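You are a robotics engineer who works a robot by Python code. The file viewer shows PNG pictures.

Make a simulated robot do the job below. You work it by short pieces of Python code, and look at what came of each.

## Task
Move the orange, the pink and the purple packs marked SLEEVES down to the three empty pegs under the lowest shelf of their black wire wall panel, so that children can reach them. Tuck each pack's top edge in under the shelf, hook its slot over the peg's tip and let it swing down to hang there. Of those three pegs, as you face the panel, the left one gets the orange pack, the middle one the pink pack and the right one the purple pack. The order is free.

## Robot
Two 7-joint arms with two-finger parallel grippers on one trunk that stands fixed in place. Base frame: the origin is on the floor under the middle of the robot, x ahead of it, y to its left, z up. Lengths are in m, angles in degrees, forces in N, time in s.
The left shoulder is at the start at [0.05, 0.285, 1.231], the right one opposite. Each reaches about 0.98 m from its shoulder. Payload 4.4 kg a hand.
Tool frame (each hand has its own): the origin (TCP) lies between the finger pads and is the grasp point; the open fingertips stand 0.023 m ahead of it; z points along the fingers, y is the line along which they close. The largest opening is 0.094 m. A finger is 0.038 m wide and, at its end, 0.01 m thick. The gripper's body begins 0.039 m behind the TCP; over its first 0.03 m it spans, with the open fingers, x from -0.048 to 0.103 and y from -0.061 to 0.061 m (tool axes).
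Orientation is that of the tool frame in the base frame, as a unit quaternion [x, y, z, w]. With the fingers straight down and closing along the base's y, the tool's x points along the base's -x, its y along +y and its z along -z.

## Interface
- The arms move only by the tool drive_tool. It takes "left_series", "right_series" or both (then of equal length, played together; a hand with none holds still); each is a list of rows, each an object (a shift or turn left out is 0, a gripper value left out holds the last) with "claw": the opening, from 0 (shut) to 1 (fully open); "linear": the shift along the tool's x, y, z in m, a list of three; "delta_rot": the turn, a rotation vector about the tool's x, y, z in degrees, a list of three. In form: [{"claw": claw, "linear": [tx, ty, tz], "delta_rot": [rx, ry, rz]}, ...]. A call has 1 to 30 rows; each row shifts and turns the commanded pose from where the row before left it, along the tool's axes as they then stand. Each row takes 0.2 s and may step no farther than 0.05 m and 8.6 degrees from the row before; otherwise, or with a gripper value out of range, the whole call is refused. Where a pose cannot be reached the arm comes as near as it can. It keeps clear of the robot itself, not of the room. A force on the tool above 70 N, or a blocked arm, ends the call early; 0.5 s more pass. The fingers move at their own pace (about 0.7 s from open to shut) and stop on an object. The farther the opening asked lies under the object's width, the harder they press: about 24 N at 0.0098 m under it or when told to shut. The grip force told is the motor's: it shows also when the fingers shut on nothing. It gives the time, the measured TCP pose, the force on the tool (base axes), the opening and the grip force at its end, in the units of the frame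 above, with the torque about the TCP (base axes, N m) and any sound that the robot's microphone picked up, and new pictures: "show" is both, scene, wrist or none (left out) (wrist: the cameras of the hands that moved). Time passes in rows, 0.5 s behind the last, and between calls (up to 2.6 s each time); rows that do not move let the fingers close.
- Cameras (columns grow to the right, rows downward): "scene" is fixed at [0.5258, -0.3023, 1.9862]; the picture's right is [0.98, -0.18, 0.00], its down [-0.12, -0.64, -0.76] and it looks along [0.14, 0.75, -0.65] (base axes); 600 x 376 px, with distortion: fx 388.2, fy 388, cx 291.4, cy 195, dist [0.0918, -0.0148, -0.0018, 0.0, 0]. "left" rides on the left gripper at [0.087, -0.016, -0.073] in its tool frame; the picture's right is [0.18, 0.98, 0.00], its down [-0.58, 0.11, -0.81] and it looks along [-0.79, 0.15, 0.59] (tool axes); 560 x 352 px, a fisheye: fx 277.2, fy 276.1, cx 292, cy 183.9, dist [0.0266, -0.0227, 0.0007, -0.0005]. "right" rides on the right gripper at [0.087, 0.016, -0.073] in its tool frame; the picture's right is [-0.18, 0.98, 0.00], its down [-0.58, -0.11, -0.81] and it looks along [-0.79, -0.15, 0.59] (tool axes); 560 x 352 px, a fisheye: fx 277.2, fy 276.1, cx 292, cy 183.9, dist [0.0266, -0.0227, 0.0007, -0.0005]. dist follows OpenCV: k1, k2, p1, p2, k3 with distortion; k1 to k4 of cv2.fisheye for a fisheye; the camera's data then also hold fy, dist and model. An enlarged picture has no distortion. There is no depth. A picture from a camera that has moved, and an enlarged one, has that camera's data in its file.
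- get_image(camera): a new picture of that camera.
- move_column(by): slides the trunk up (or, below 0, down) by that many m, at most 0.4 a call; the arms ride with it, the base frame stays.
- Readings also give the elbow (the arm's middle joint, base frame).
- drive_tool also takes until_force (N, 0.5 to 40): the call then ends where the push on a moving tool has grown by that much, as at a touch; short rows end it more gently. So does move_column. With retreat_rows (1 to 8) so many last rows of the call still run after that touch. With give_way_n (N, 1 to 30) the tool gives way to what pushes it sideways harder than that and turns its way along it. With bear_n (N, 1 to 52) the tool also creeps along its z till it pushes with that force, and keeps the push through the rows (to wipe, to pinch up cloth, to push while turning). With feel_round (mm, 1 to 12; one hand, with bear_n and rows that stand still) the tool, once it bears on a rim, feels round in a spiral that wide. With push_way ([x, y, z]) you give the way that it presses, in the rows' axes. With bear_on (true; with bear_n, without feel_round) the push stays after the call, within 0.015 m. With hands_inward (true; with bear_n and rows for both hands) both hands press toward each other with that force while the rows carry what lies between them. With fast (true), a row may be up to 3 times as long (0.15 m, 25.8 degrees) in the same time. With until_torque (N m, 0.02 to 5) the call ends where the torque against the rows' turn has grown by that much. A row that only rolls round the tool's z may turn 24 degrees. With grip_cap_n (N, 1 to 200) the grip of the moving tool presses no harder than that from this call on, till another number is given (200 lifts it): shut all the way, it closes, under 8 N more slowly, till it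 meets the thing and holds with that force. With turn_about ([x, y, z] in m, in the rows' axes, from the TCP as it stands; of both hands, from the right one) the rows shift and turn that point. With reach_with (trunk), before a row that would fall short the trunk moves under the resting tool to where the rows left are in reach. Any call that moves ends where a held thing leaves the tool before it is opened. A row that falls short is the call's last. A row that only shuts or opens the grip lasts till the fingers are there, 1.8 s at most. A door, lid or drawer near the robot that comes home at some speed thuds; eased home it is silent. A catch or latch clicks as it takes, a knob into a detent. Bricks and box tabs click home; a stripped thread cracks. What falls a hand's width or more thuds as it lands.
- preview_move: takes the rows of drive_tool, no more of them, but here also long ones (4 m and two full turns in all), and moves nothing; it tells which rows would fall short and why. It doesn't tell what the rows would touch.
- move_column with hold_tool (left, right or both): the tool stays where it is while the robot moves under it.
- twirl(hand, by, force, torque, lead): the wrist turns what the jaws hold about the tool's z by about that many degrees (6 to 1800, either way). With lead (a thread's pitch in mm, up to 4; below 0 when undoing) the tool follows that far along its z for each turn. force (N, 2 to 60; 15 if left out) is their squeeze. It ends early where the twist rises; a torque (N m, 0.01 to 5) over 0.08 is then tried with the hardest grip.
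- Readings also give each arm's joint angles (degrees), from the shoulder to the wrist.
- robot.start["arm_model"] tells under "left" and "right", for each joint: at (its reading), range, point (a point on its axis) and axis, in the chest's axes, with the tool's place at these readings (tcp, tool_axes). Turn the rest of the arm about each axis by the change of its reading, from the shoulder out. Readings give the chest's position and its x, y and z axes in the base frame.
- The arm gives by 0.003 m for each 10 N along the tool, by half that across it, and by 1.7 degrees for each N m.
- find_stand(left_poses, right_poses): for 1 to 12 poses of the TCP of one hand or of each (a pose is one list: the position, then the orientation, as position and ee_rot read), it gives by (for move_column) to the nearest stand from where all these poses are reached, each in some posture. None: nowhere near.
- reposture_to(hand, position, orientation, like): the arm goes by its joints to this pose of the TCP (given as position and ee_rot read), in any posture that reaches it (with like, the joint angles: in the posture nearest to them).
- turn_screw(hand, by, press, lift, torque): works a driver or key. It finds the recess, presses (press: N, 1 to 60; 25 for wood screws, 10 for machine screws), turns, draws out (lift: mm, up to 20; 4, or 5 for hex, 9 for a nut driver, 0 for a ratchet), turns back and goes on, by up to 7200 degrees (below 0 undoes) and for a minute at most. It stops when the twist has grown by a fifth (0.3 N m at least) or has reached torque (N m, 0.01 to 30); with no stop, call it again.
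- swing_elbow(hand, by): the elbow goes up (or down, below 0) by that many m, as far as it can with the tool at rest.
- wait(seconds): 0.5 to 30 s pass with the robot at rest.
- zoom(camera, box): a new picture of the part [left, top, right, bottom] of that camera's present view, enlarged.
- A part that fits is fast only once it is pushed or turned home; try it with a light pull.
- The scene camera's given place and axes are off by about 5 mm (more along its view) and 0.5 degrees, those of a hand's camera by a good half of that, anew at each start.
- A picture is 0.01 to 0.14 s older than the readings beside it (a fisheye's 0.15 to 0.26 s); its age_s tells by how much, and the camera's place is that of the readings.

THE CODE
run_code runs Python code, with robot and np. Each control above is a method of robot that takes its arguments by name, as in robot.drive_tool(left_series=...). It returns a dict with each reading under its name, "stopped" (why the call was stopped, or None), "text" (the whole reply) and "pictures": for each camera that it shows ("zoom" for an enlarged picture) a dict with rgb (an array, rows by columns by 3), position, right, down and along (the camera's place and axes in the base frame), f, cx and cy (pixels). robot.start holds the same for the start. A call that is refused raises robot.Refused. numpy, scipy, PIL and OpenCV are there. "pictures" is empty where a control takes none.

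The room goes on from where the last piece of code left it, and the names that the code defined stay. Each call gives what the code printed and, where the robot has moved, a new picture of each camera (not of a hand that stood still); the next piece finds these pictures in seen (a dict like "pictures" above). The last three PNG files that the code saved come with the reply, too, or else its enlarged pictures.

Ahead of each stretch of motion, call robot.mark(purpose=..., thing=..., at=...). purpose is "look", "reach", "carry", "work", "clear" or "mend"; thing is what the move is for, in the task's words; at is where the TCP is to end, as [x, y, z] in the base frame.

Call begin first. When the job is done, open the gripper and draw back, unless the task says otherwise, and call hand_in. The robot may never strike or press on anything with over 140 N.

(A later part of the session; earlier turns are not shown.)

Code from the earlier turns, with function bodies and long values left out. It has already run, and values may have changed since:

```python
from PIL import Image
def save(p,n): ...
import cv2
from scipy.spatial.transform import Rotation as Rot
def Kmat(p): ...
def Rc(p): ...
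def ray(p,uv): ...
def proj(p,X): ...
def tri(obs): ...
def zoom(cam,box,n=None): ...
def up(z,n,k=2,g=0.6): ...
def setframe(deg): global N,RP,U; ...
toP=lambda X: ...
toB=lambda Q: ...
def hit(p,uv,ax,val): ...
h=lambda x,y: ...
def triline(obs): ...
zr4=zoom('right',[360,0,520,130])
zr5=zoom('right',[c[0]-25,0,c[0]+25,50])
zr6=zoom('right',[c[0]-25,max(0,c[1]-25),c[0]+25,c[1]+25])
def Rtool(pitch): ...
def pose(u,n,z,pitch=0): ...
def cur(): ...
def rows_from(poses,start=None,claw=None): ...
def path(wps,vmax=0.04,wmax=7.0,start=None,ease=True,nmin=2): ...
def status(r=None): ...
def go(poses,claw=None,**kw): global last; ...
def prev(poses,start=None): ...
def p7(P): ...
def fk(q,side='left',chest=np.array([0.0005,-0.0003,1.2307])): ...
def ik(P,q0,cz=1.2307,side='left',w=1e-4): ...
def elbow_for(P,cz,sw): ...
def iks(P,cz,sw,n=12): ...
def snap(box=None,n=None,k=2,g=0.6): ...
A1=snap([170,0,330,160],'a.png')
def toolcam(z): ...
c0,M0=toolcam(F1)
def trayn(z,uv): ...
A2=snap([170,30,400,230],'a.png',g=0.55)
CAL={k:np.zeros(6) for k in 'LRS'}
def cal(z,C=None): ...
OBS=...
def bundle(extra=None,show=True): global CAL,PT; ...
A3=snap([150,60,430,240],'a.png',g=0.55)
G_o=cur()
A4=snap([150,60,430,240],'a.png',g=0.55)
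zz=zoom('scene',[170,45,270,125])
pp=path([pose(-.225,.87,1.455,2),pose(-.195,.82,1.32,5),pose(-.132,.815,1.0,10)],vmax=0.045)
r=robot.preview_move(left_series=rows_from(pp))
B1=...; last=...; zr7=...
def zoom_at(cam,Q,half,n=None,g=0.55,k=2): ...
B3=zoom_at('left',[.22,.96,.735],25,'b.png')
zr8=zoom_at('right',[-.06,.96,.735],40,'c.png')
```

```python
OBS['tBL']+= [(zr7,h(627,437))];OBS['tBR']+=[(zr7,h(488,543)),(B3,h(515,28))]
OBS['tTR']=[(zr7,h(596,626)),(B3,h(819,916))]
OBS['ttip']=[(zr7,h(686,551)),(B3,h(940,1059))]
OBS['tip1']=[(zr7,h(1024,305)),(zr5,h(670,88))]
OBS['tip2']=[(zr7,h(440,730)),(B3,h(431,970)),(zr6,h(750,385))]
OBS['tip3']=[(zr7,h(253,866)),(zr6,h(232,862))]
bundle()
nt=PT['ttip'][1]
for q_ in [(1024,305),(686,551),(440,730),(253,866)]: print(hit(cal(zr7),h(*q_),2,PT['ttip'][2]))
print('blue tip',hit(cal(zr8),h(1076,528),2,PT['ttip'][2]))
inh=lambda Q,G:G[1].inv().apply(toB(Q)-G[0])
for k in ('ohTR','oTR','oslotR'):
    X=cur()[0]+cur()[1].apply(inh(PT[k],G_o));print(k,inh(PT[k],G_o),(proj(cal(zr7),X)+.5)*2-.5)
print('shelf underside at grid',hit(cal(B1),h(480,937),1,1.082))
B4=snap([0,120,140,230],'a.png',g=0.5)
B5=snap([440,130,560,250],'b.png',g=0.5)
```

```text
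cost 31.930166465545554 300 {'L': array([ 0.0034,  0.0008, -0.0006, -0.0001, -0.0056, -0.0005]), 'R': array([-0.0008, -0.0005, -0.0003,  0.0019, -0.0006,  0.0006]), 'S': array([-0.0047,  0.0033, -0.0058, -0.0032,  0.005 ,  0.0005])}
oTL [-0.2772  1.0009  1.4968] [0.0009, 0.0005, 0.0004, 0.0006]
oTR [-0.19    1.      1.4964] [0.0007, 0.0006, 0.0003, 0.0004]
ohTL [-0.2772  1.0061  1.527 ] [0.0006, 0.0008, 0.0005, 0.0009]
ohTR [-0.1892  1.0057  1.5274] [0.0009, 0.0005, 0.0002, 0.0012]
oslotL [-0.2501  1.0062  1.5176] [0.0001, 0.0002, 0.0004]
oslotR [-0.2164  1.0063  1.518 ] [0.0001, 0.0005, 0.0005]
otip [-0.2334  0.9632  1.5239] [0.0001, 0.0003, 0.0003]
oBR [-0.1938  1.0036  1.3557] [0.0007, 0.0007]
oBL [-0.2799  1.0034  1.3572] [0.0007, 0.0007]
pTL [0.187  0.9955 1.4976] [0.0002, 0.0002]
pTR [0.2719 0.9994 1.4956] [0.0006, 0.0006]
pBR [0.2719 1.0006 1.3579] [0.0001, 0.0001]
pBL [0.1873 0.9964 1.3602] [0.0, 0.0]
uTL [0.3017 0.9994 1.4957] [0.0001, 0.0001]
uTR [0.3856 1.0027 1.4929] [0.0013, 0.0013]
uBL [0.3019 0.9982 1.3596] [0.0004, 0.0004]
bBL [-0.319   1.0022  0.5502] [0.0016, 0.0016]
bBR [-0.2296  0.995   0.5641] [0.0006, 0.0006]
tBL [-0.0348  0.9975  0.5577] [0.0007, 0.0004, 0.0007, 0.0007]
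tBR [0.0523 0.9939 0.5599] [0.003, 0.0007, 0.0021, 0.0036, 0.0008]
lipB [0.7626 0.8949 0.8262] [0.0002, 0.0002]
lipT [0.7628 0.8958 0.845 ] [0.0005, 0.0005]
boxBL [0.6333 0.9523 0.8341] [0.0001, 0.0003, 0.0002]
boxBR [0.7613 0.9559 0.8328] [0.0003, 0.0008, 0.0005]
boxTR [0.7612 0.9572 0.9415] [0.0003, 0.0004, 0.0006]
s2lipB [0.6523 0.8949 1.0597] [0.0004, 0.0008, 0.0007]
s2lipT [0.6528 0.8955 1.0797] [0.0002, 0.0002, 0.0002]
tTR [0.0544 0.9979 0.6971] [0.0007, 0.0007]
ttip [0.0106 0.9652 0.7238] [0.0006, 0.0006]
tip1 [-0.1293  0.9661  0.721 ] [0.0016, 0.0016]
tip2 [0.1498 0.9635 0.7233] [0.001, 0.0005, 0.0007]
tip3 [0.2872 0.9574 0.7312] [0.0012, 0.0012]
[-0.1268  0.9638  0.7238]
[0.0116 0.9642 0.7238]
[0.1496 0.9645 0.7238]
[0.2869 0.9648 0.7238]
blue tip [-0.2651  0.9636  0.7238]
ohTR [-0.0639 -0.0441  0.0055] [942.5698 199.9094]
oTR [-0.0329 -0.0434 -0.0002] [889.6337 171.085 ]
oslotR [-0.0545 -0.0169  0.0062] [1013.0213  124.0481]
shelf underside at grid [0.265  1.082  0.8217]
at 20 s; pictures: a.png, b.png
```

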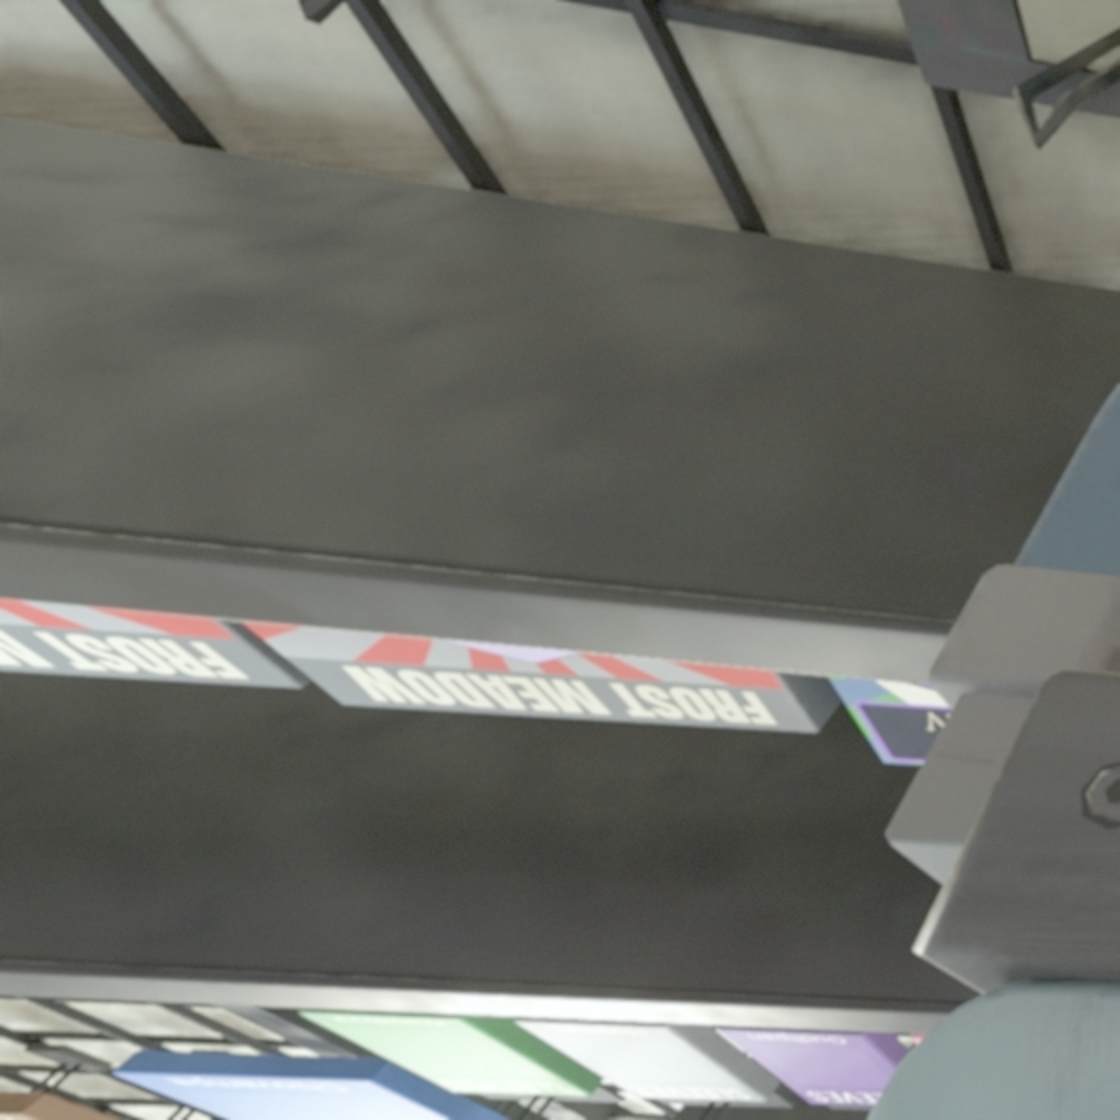

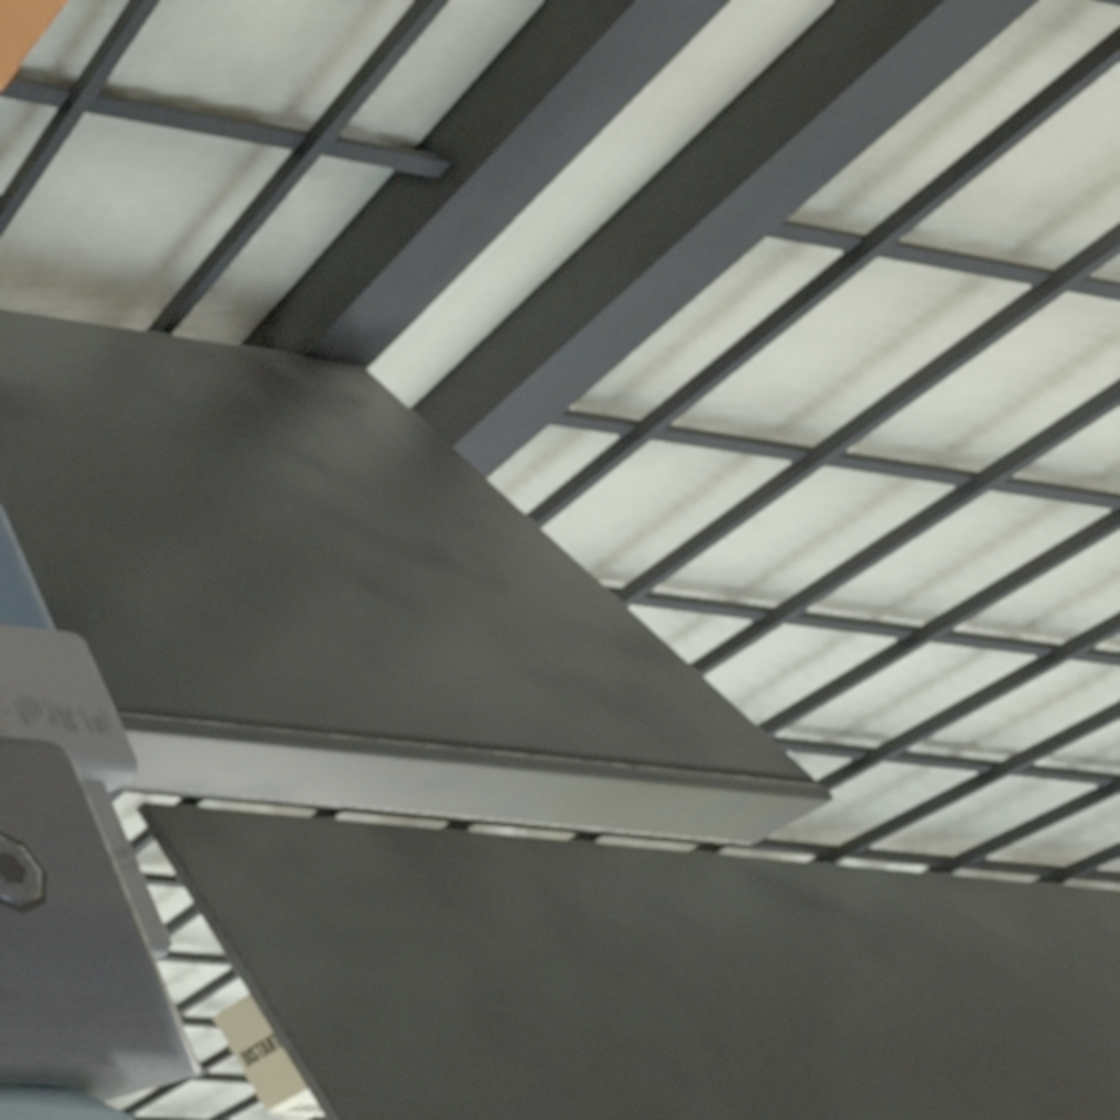

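```python
def spose(S,u,n,z,pitch):
    R=Rtool(pitch);return (toB([u,n,z])-R.apply(S),R)
S_o=np.array([-0.0455,0,0.0075]);TN,TZ=0.9645,0.7238;u1=-0.127
go(path([spose(S_o,u1,0.90,0.742,25),spose(S_o,u1,TN-0.02,TZ+0.009,30)],vmax=0.03,wmax=6))
print('slot',toP(cur()[0]+cur()[1].apply(S_o)))
def ov(z,n,Qs,g=0.55,k=2):
    a=(np.asarray(z['rgb']).astype(np.float32)/255)**g*255;a=cv2.resize(a.astype(np.uint8),None,fx=k,fy=k,interpolation=cv2.INTER_CUBIC)
    for Q in Qs:
        c=(proj(cal(z),toB(Q))+.5)*k-.5;cv2.circle(a,(int(round(c[0])),int(round(c[1]))),7,(255,0,0),1,cv2.LINE_AA)
    Image.fromarray(a).save(n)
held=lambda k,G:toP(cur()[0]+cur()[1].apply(inh(PT[k],G)))
tips=[[u,TN,TZ] for u in (-.265,-.127,.0112,.1496,.287)]
B6=snap([0,0,180,180]);ov(B6,'a.png',tips[2:])
zr9=zoom('right',[470,0,555,50]);zr9['cam']='R';ov(zr9,'b.png',tips+[held(k,G_o) for k in ('ohTR','ohTL','oslotL','oslotR')])
B7=snap([200,150,360,250],'c.png',g=0.5)
```

```text
t 21.2 stopped None P [-0.1237  0.9134  0.6974] pitch 29.96 yaw -0.22 roll 0.21
  F(unz) [-0.3536 -0.9192 -1.2   ] T [0.0424 0.0141 0.    ] w 0.0861 grip 23.8 q [26.0, 85.7, -44.1, 99.6, 18.0, -54.2, 89.8] elbow [-0.4376  0.5563  0.8975] chest [-0.0005, 0.0007, 0.9311]
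   ["left joints allow a turn about the tool's z of: [260.0, -80.0]"]
slot [-0.1234  0.9426  0.7331]
at 21 s; pictures: scene, left, a.png, b.png, c.png
```

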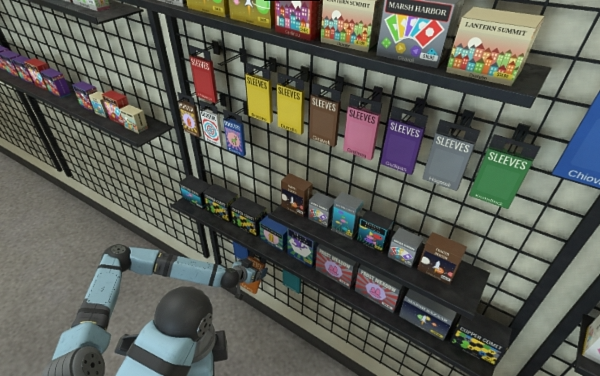

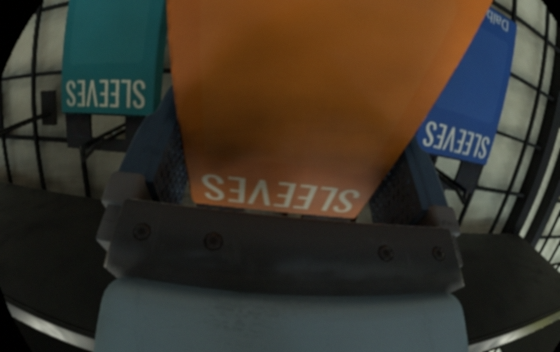

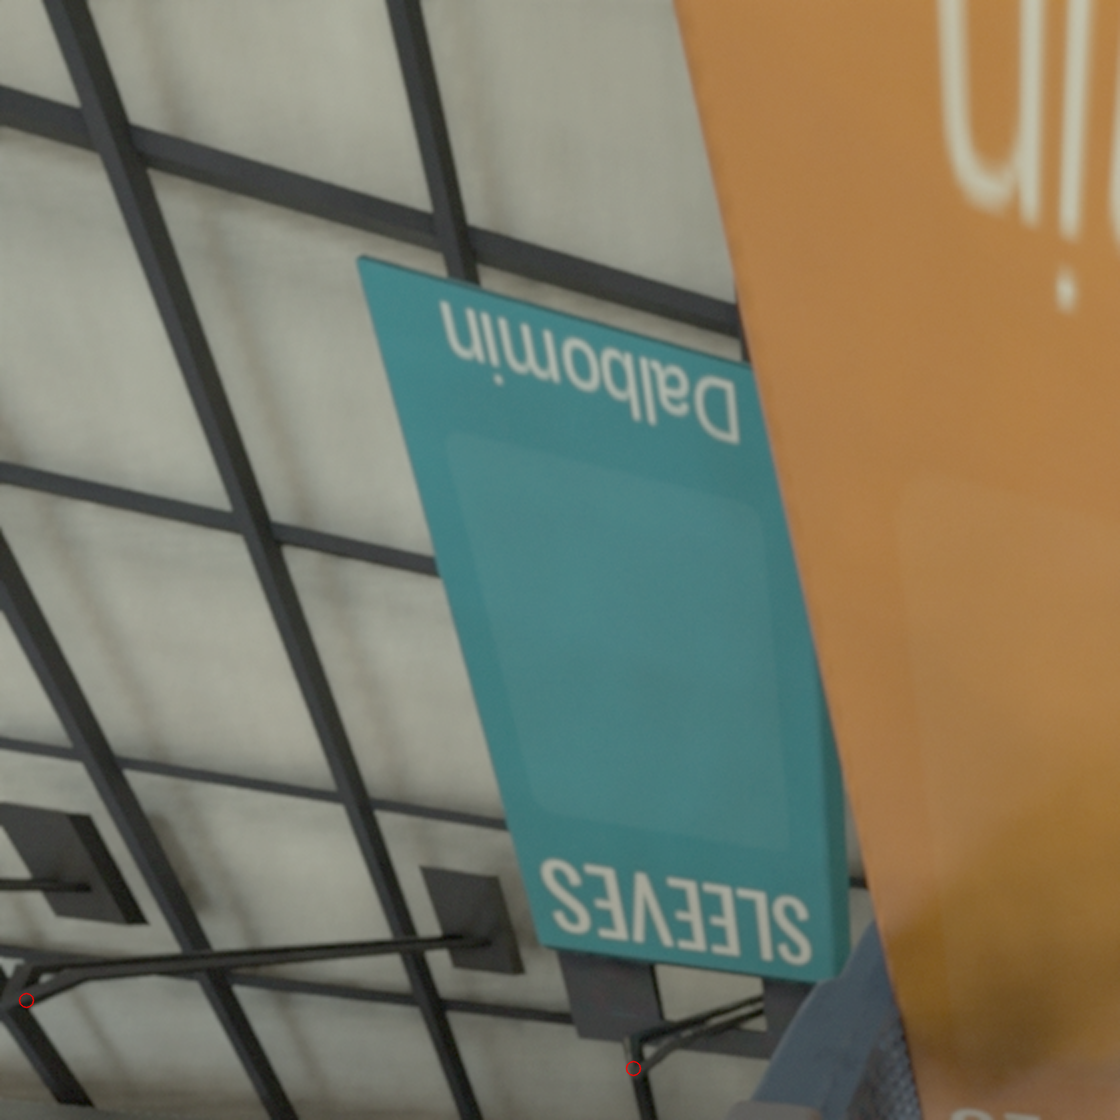

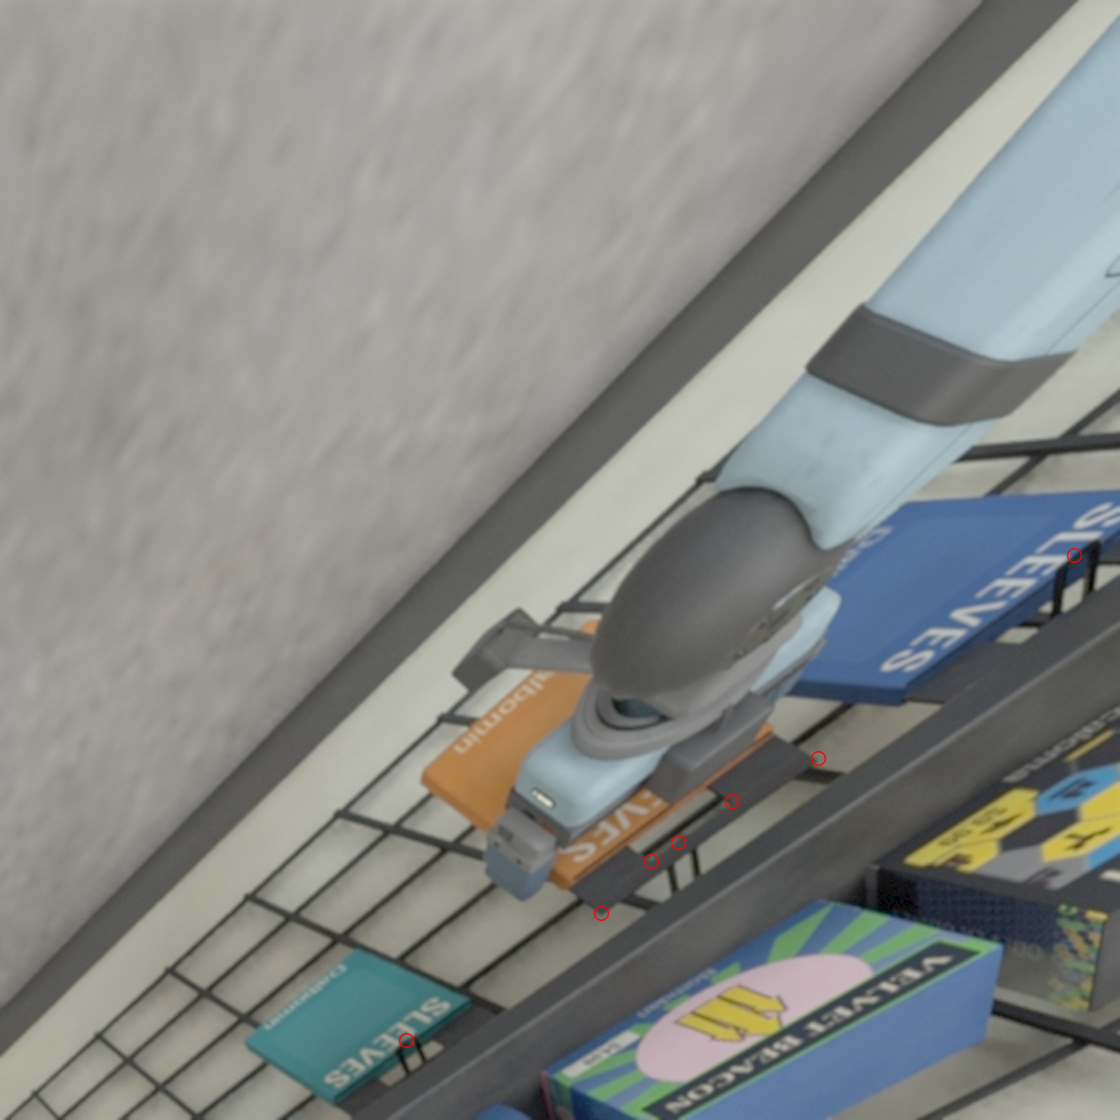

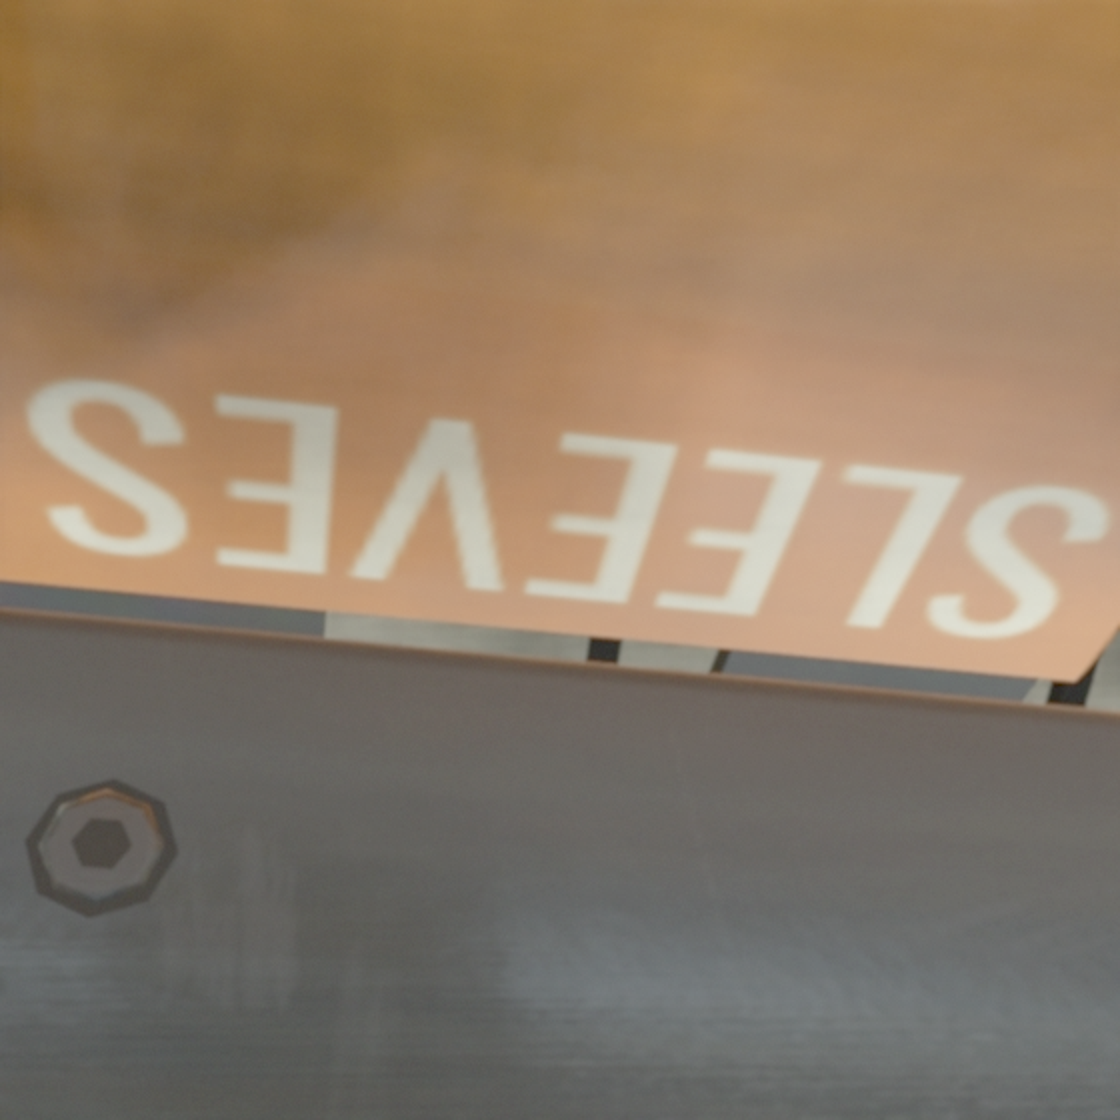

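```python
r=robot.get_image(camera='left');print(r['text'])
def cur_cam():
    p=robot.get_image(camera='left')['pictures']['left'];R=Rot.from_matrix(Rc(p)@np.linalg.inv(M0));return p['position']-R.apply(c0),R
for z in (A1,A2,A3,A4,B1,B3,B6,B7):
    print(toolcam(z)[0])
print(toP(cur_cam()[0]),toP(cur()[0]))
OBS['ttip'].append((B6,h(637,1075)));OBS['tip2'].append((B6,h(8,1013)));OBS['tTR'].append((B6,h(540,946)));OBS['tBR']=[(zr7,h(488,543)),(B3,h(515,28)),(B6,h(356,258)),(zr4,h(509,371))]
bundle(show=False);print(CAL)
for k in ('otip','oslotL','oslotR','oTL','oTR','ttip','tip2','tTR','tBR'): print(k,PT[k],tri([(cal(z),uv) for z,uv in OBS[k]])[1])
for q_ in [(1024,305),(686,551),(440,730),(253,866)]: print(hit(cal(zr7),h(*q_),2,PT['ttip'][2]))
```

```text
taken
[ 0.0862 -0.017  -0.0726]
[ 0.0872 -0.0172 -0.074 ]
[ 0.0883 -0.0172 -0.073 ]
[ 0.087  -0.0172 -0.0738]
[ 0.0868 -0.0184 -0.0728]
[ 0.0868 -0.0184 -0.0728]
[ 0.0872 -0.0165 -0.0714]
[ 0.0872 -0.0165 -0.0714]
[-0.1242  0.9139  0.696 ] [-0.1237  0.9134  0.6974]
{'L': array([ 0.0029,  0.0005,  0.0006, -0.0019, -0.0031, -0.0002]), 'R': array([ 0.0004, -0.0005,  0.0005,  0.0008,  0.0014,  0.0003]), 'S': array([-0.0046,  0.0038, -0.0039, -0.0012,  0.0052, -0.0011])}
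otip [-0.2336  0.9638  1.525 ] [0.0001, 0.0004, 0.0004]
oslotL [-0.2505  1.0068  1.5187] [0.0001, 0.0004, 0.0005]
oslotR [-0.2168  1.0069  1.5191] [0.0001, 0.0007, 0.0007]
oTL [-0.2774  1.0012  1.4977] [0.0009, 0.0007, 0.0006, 0.0006]
oTR [-0.1903  1.0003  1.4973] [0.0007, 0.0008, 0.0004, 0.0005]
ttip [0.01   0.9655 0.7255] [0.0007, 0.0007, 0.0009]
tip2 [0.1488 0.9635 0.7266] [0.0008, 0.0017, 0.0003, 0.0015]
tTR [0.0536 0.9977 0.6994] [0.0011, 0.0012, 0.0011]
tBR [0.0517 0.995  0.5616] [0.0032, 0.0005, 0.0004, 0.003]
[-0.1273  0.9641  0.7255]
[0.0109 0.9648 0.7255]
[0.1486 0.9654 0.7255]
[0.2857 0.966  0.7255]
at 21 s; pictures: none, as the robot has not moved
```

```python
S_o=np.array([-0.0462,0,0.0075]);TN,TZ=0.9645,0.7252;u1=-0.1275
WZ=TZ-0.0078   # wire centre
go(path([spose(S_o,u1,TN-0.008,TZ+0.003,30),spose(S_o,u1,TN,TZ-0.0005,30),spose(S_o,u1,TN+0.011,WZ+0.001,30),spose(S_o,u1,TN+0.032,WZ-0.001,27)],vmax=0.008,ease=False),until_force=4)
print('slot',toP(cur()[0]+cur()[1].apply(S_o)))
zr9=zoom('right',[470,0,555,50]);zr9['cam']='R';ov(zr9,'b.png',[])
B7=snap([200,150,360,250],'c.png',g=0.5)
```

```text
t 24.0 stopped None P [-0.131   0.9695  0.6771] pitch 27.09 yaw 0.07 roll -0.00
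  F(unz) [ 0.4243 -0.1414 -1.2   ] T [ 0.0212 -0.0071  0.01  ] w 0.0861 grip 24.2 q [27.9, 79.2, -43.0, 88.3, 13.9, -48.7, 86.2] elbow [-0.4157  0.5689  0.8553] chest [-0.0004, 0.0008, 0.9311]
   ["left joints allow a turn about the tool's z of: [260.0, -320.0]"]
slot [-0.1311  0.9972  0.7148]
at 24 s; pictures: scene, left, b.png, c.png
```

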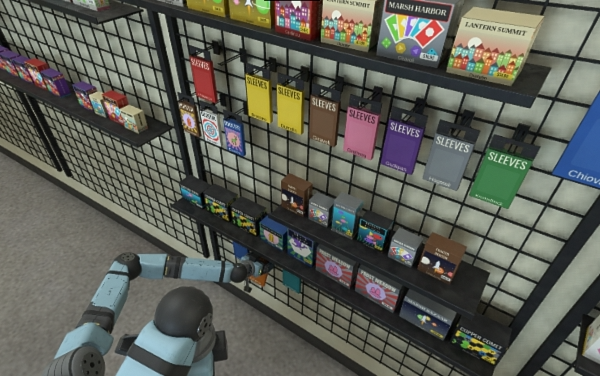

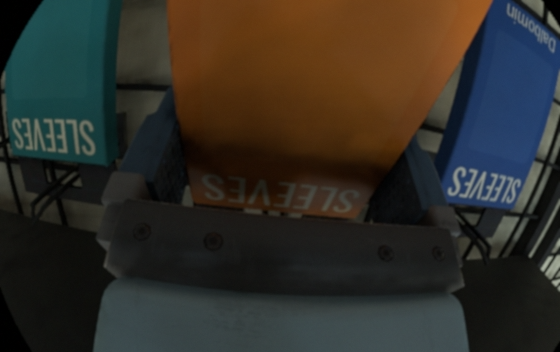

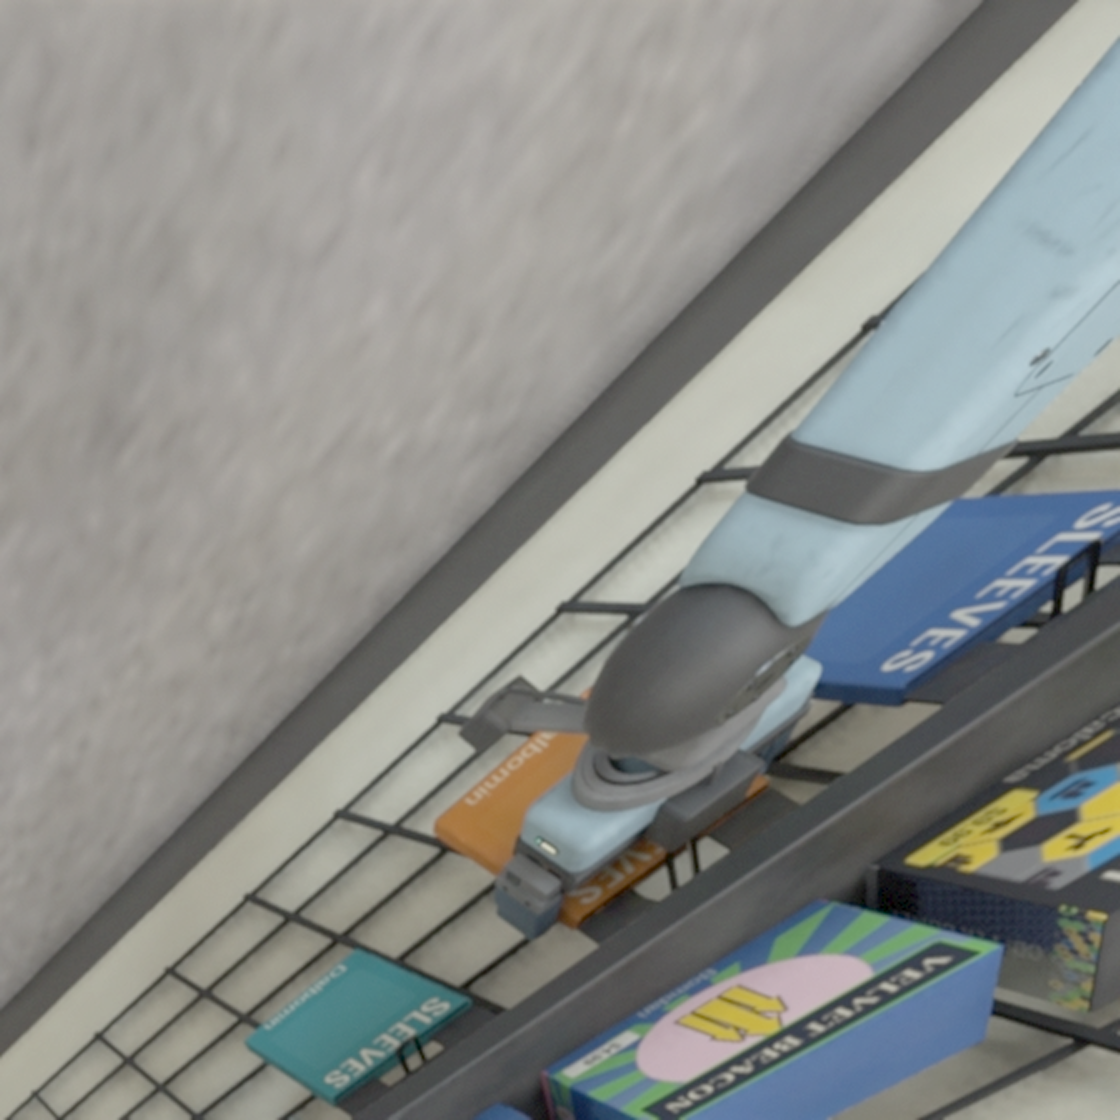

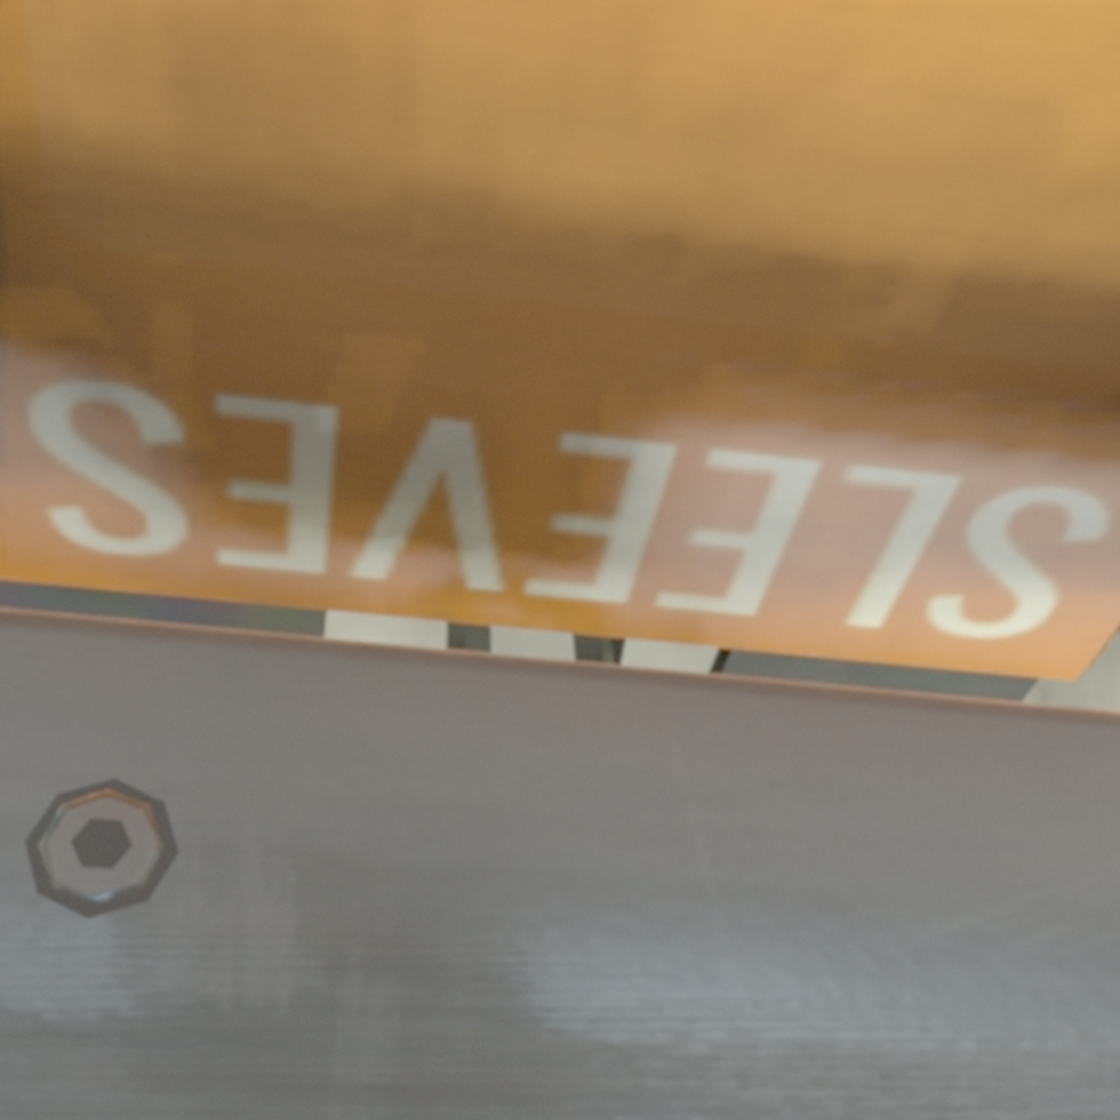

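```python
T_o=np.array([-0.0555,0,0.0075]);uu=-0.131
print(toP(cur()[0]+cur()[1].apply(T_o)),toP(cur_cam()[0]))
go(path([spose(T_o,uu,1.003,0.7215,20),spose(T_o,uu,1.004,0.7205,13),spose(T_o,uu,1.005,0.7198,6)],vmax=0.008,wmax=4,ease=False),until_force=4)
print('T',toP(cur()[0]+cur()[1].apply(T_o)))
B8=snap([200,150,360,250],'a.png',g=0.5)
if not last['stopped']:
    robot.mark(purpose='clear',thing='orange SLEEVES pack',at=[float(x) for x in toB([uu,0.88,.67])])
    last=robot.drive_tool(left_series=[{'claw':1.0}]);status()
    B9=snap([150,60,430,240],'b.png',g=0.5)
    zr9=zoom('right',[470,0,555,50]);zr9['cam']='R';ov(zr9,'c.png',[])
```

```text
[-0.1311  1.0015  0.7231] [-0.1306  0.9689  0.6764]
t 25.6 stopped None P [-0.1308  0.9922  0.6659] pitch 5.98 yaw -0.10 roll -0.25
  F(unz) [ 0.1414  0.2828 -1.2   ] T [0.0141 0.0424 0.02  ] w 0.0861 grip 23.6 q [24.4, 73.7, -43.0, 82.1, -22.1, -49.0, 110.5] elbow [-0.401   0.5673  0.8155] chest [-0.0005, 0.0007, 0.9308]
   ["left joints allow a turn about the tool's z of: [290.0, -330.0]"]
T [-0.131   1.0055  0.7203]
t 26.2 stopped None P [-0.1309  0.9921  0.6659] pitch 5.72 yaw -0.21 roll -0.27
  F(unz) [ 0.7071 -0.2828 -0.6   ] T [-0.0141 -0.0283  0.    ] w 0.0939 grip 0.0 q [24.4, 73.6, -42.9, 82.1, -22.1, -49.0, 110.5] elbow [-0.401   0.5673  0.8155] chest [-0.0005, 0.0007, 0.9308]
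   ["left joints allow a turn about the tool's z of: [290.0, -330.0]"]
at 27 s; pictures: scene, left, a.png, b.png, c.png
```

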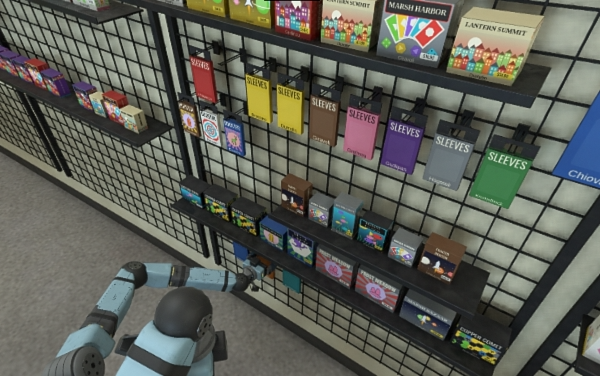

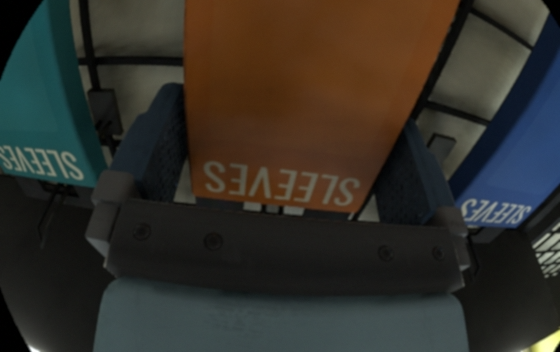

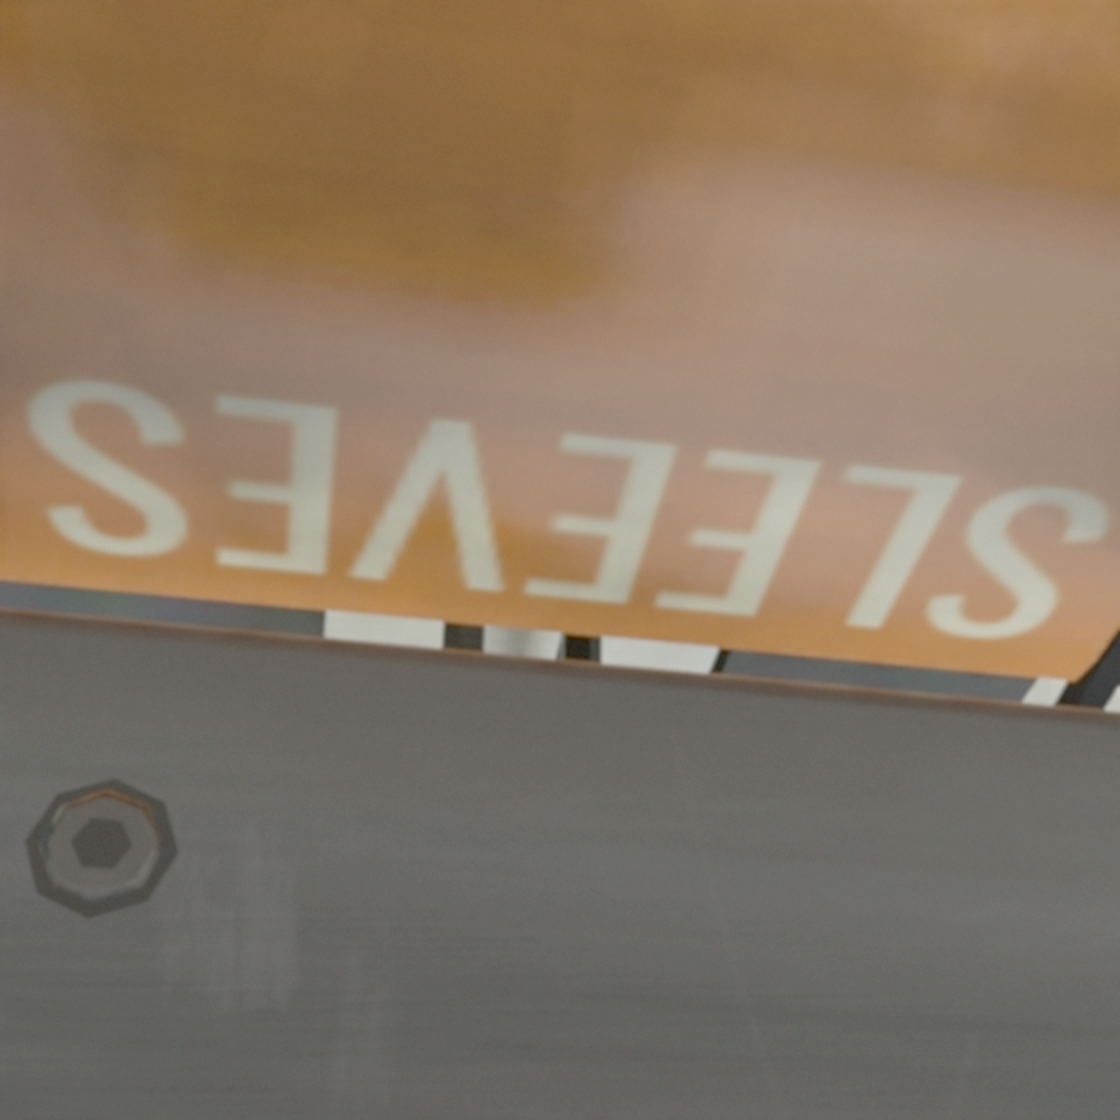

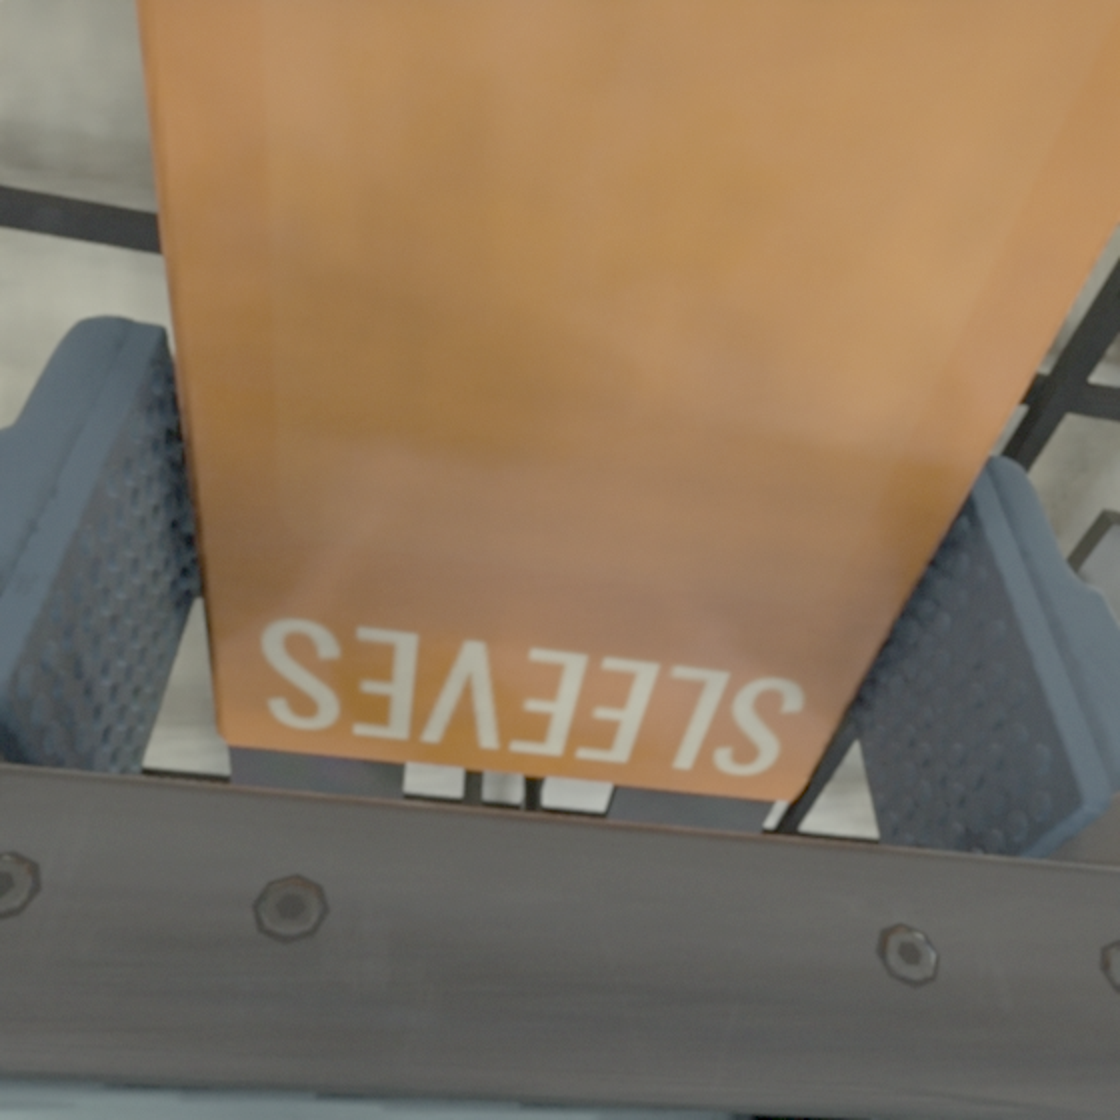

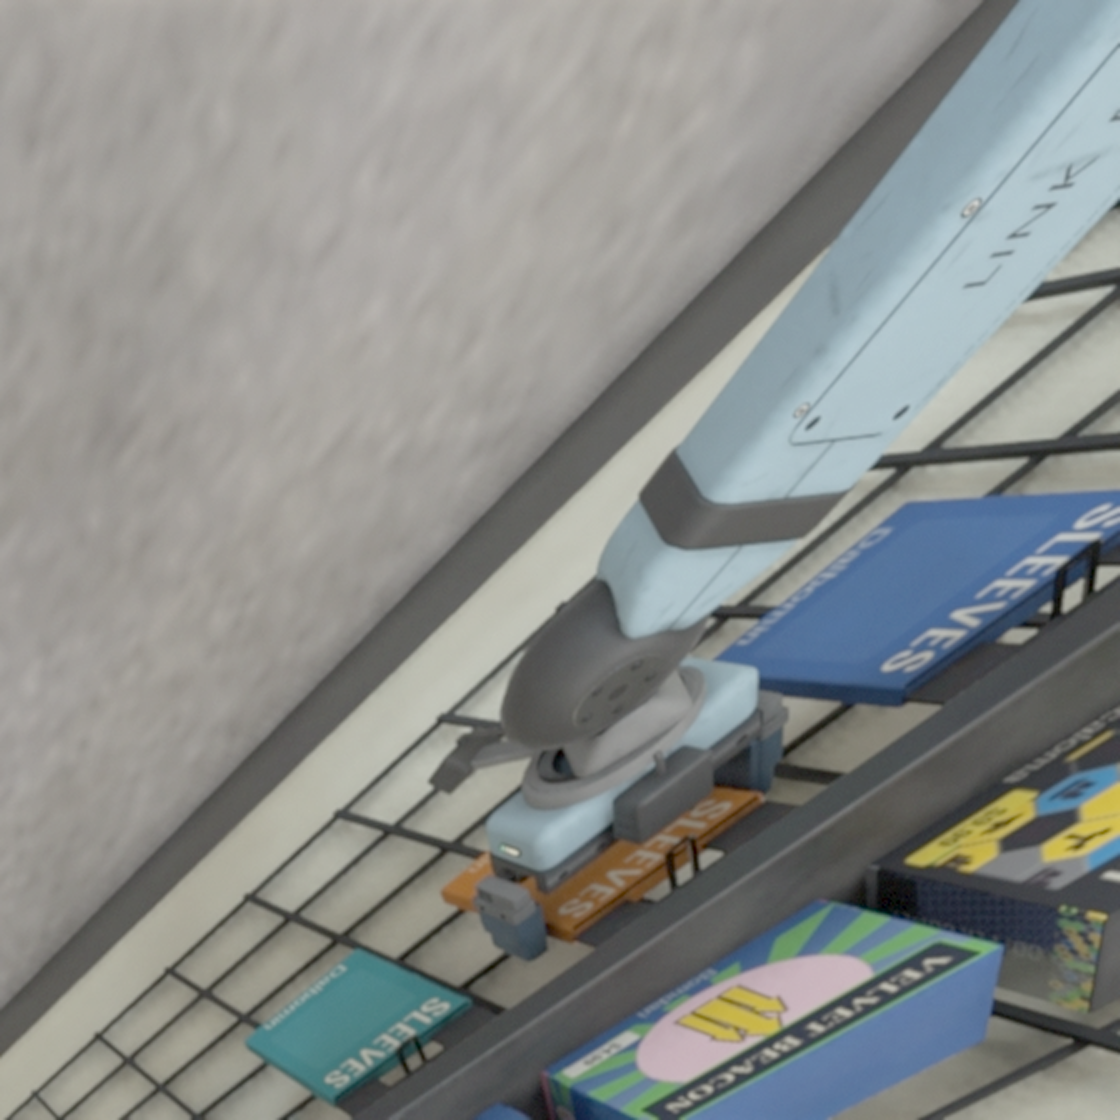

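```python
B10=snap([0,130,130,260],'b.png',g=0.5)
pp=path([pose(uu,0.955,0.666,5.5),pose(uu+.01,0.89,0.675,5),pose(-.06,0.83,0.76,3),pose(.229,0.83,1.14,0)],vmax=0.045)
print(np.array([toP(p[0]) for p in pp])[:9])
r=robot.preview_move(left_series=rows_from(pp));print(r['text'])
if 'every row' in r['text']:
    robot.mark(purpose='clear',thing='orange SLEEVES pack',at=[float(x) for x in toB([uu,0.93,.668])])
    go(path([pose(uu,0.93,0.668,5.5)],vmax=0.03))
    B11=snap([130,0,430,230],'a.png',g=0.55)
    robot.mark(purpose='reach',thing='pink SLEEVES pack',at=[float(x) for x in toB([.229,1.0,1.464])])
    go(path([pose(uu+.015,0.875,0.685,5),pose(-.06,0.83,0.77,3),pose(.229,0.83,1.14,0)],vmax=0.045))
    if not last['stopped'] and toP(cur()[0])[1]<0.84:
        last=robot.move_column(by=0.3);status()
        C1=snap([110,0,340,150],'c.png',g=0.55)
```

```text
[[-0.131   0.9781  0.6659]
 [-0.1309  0.9501  0.6661]
 [-0.1252  0.9062  0.6711]
 [-0.114   0.8744  0.6834]
 [-0.093   0.8474  0.7129]
 [-0.068   0.8313  0.7488]
 [-0.0449  0.83    0.7805]
 [-0.0218  0.83    0.8119]
 [ 0.0018  0.83    0.8437]]
every row is in reach
t 29.0 stopped None P [-0.1306  0.9306  0.6712] pitch 5.34 yaw 0.03 roll 0.02
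  F(unz) [-0.6364 -0.7778  0.5   ] T [0.0354 0.0071 0.04  ] w 0.0939 grip 0.2 q [18.0, 79.6, -43.2, 94.2, -21.4, -57.9, 114.5] elbow [-0.4274  0.5547  0.8514] chest [-0.0005, 0.0006, 0.9308]
   ["left joints allow a turn about the tool's z of: [290.0, -210.0]"]
t 32.9 stopped None P [0.2356 0.8347 1.1378] pitch 0.41 yaw 0.33 roll 0.08
  F(unz) [ 0.1414  0.2828 -0.2   ] T [-0.0424  0.     -0.01  ] w 0.0939 grip 0.2 q [80.8, 34.2, -44.0, 85.7, -12.5, -89.3, 50.4] elbow [-0.0767  0.6448  0.8875] chest [-0.0004, 0.0007, 0.9309]
   ["left joints allow a turn about the tool's z of: [270.0, -170.0]"]
t 37.1 stopped None P [0.2345 0.8349 1.4373] pitch 0.41 yaw 0.18 roll 0.08
  F(unz) [-0.1414 -0.1414 -0.5   ] T [0.0071 0.0212 0.02  ] w 0.0939 grip 0.0 q [80.6, 34.2, -43.8, 85.9, -12.6, -89.3, 50.3] elbow [-0.075   0.6459  1.1863] chest [-0.0002, -0.0002, 1.2314]
at 37 s; pictures: scene, right, left, b.png, a.png, c.png
```

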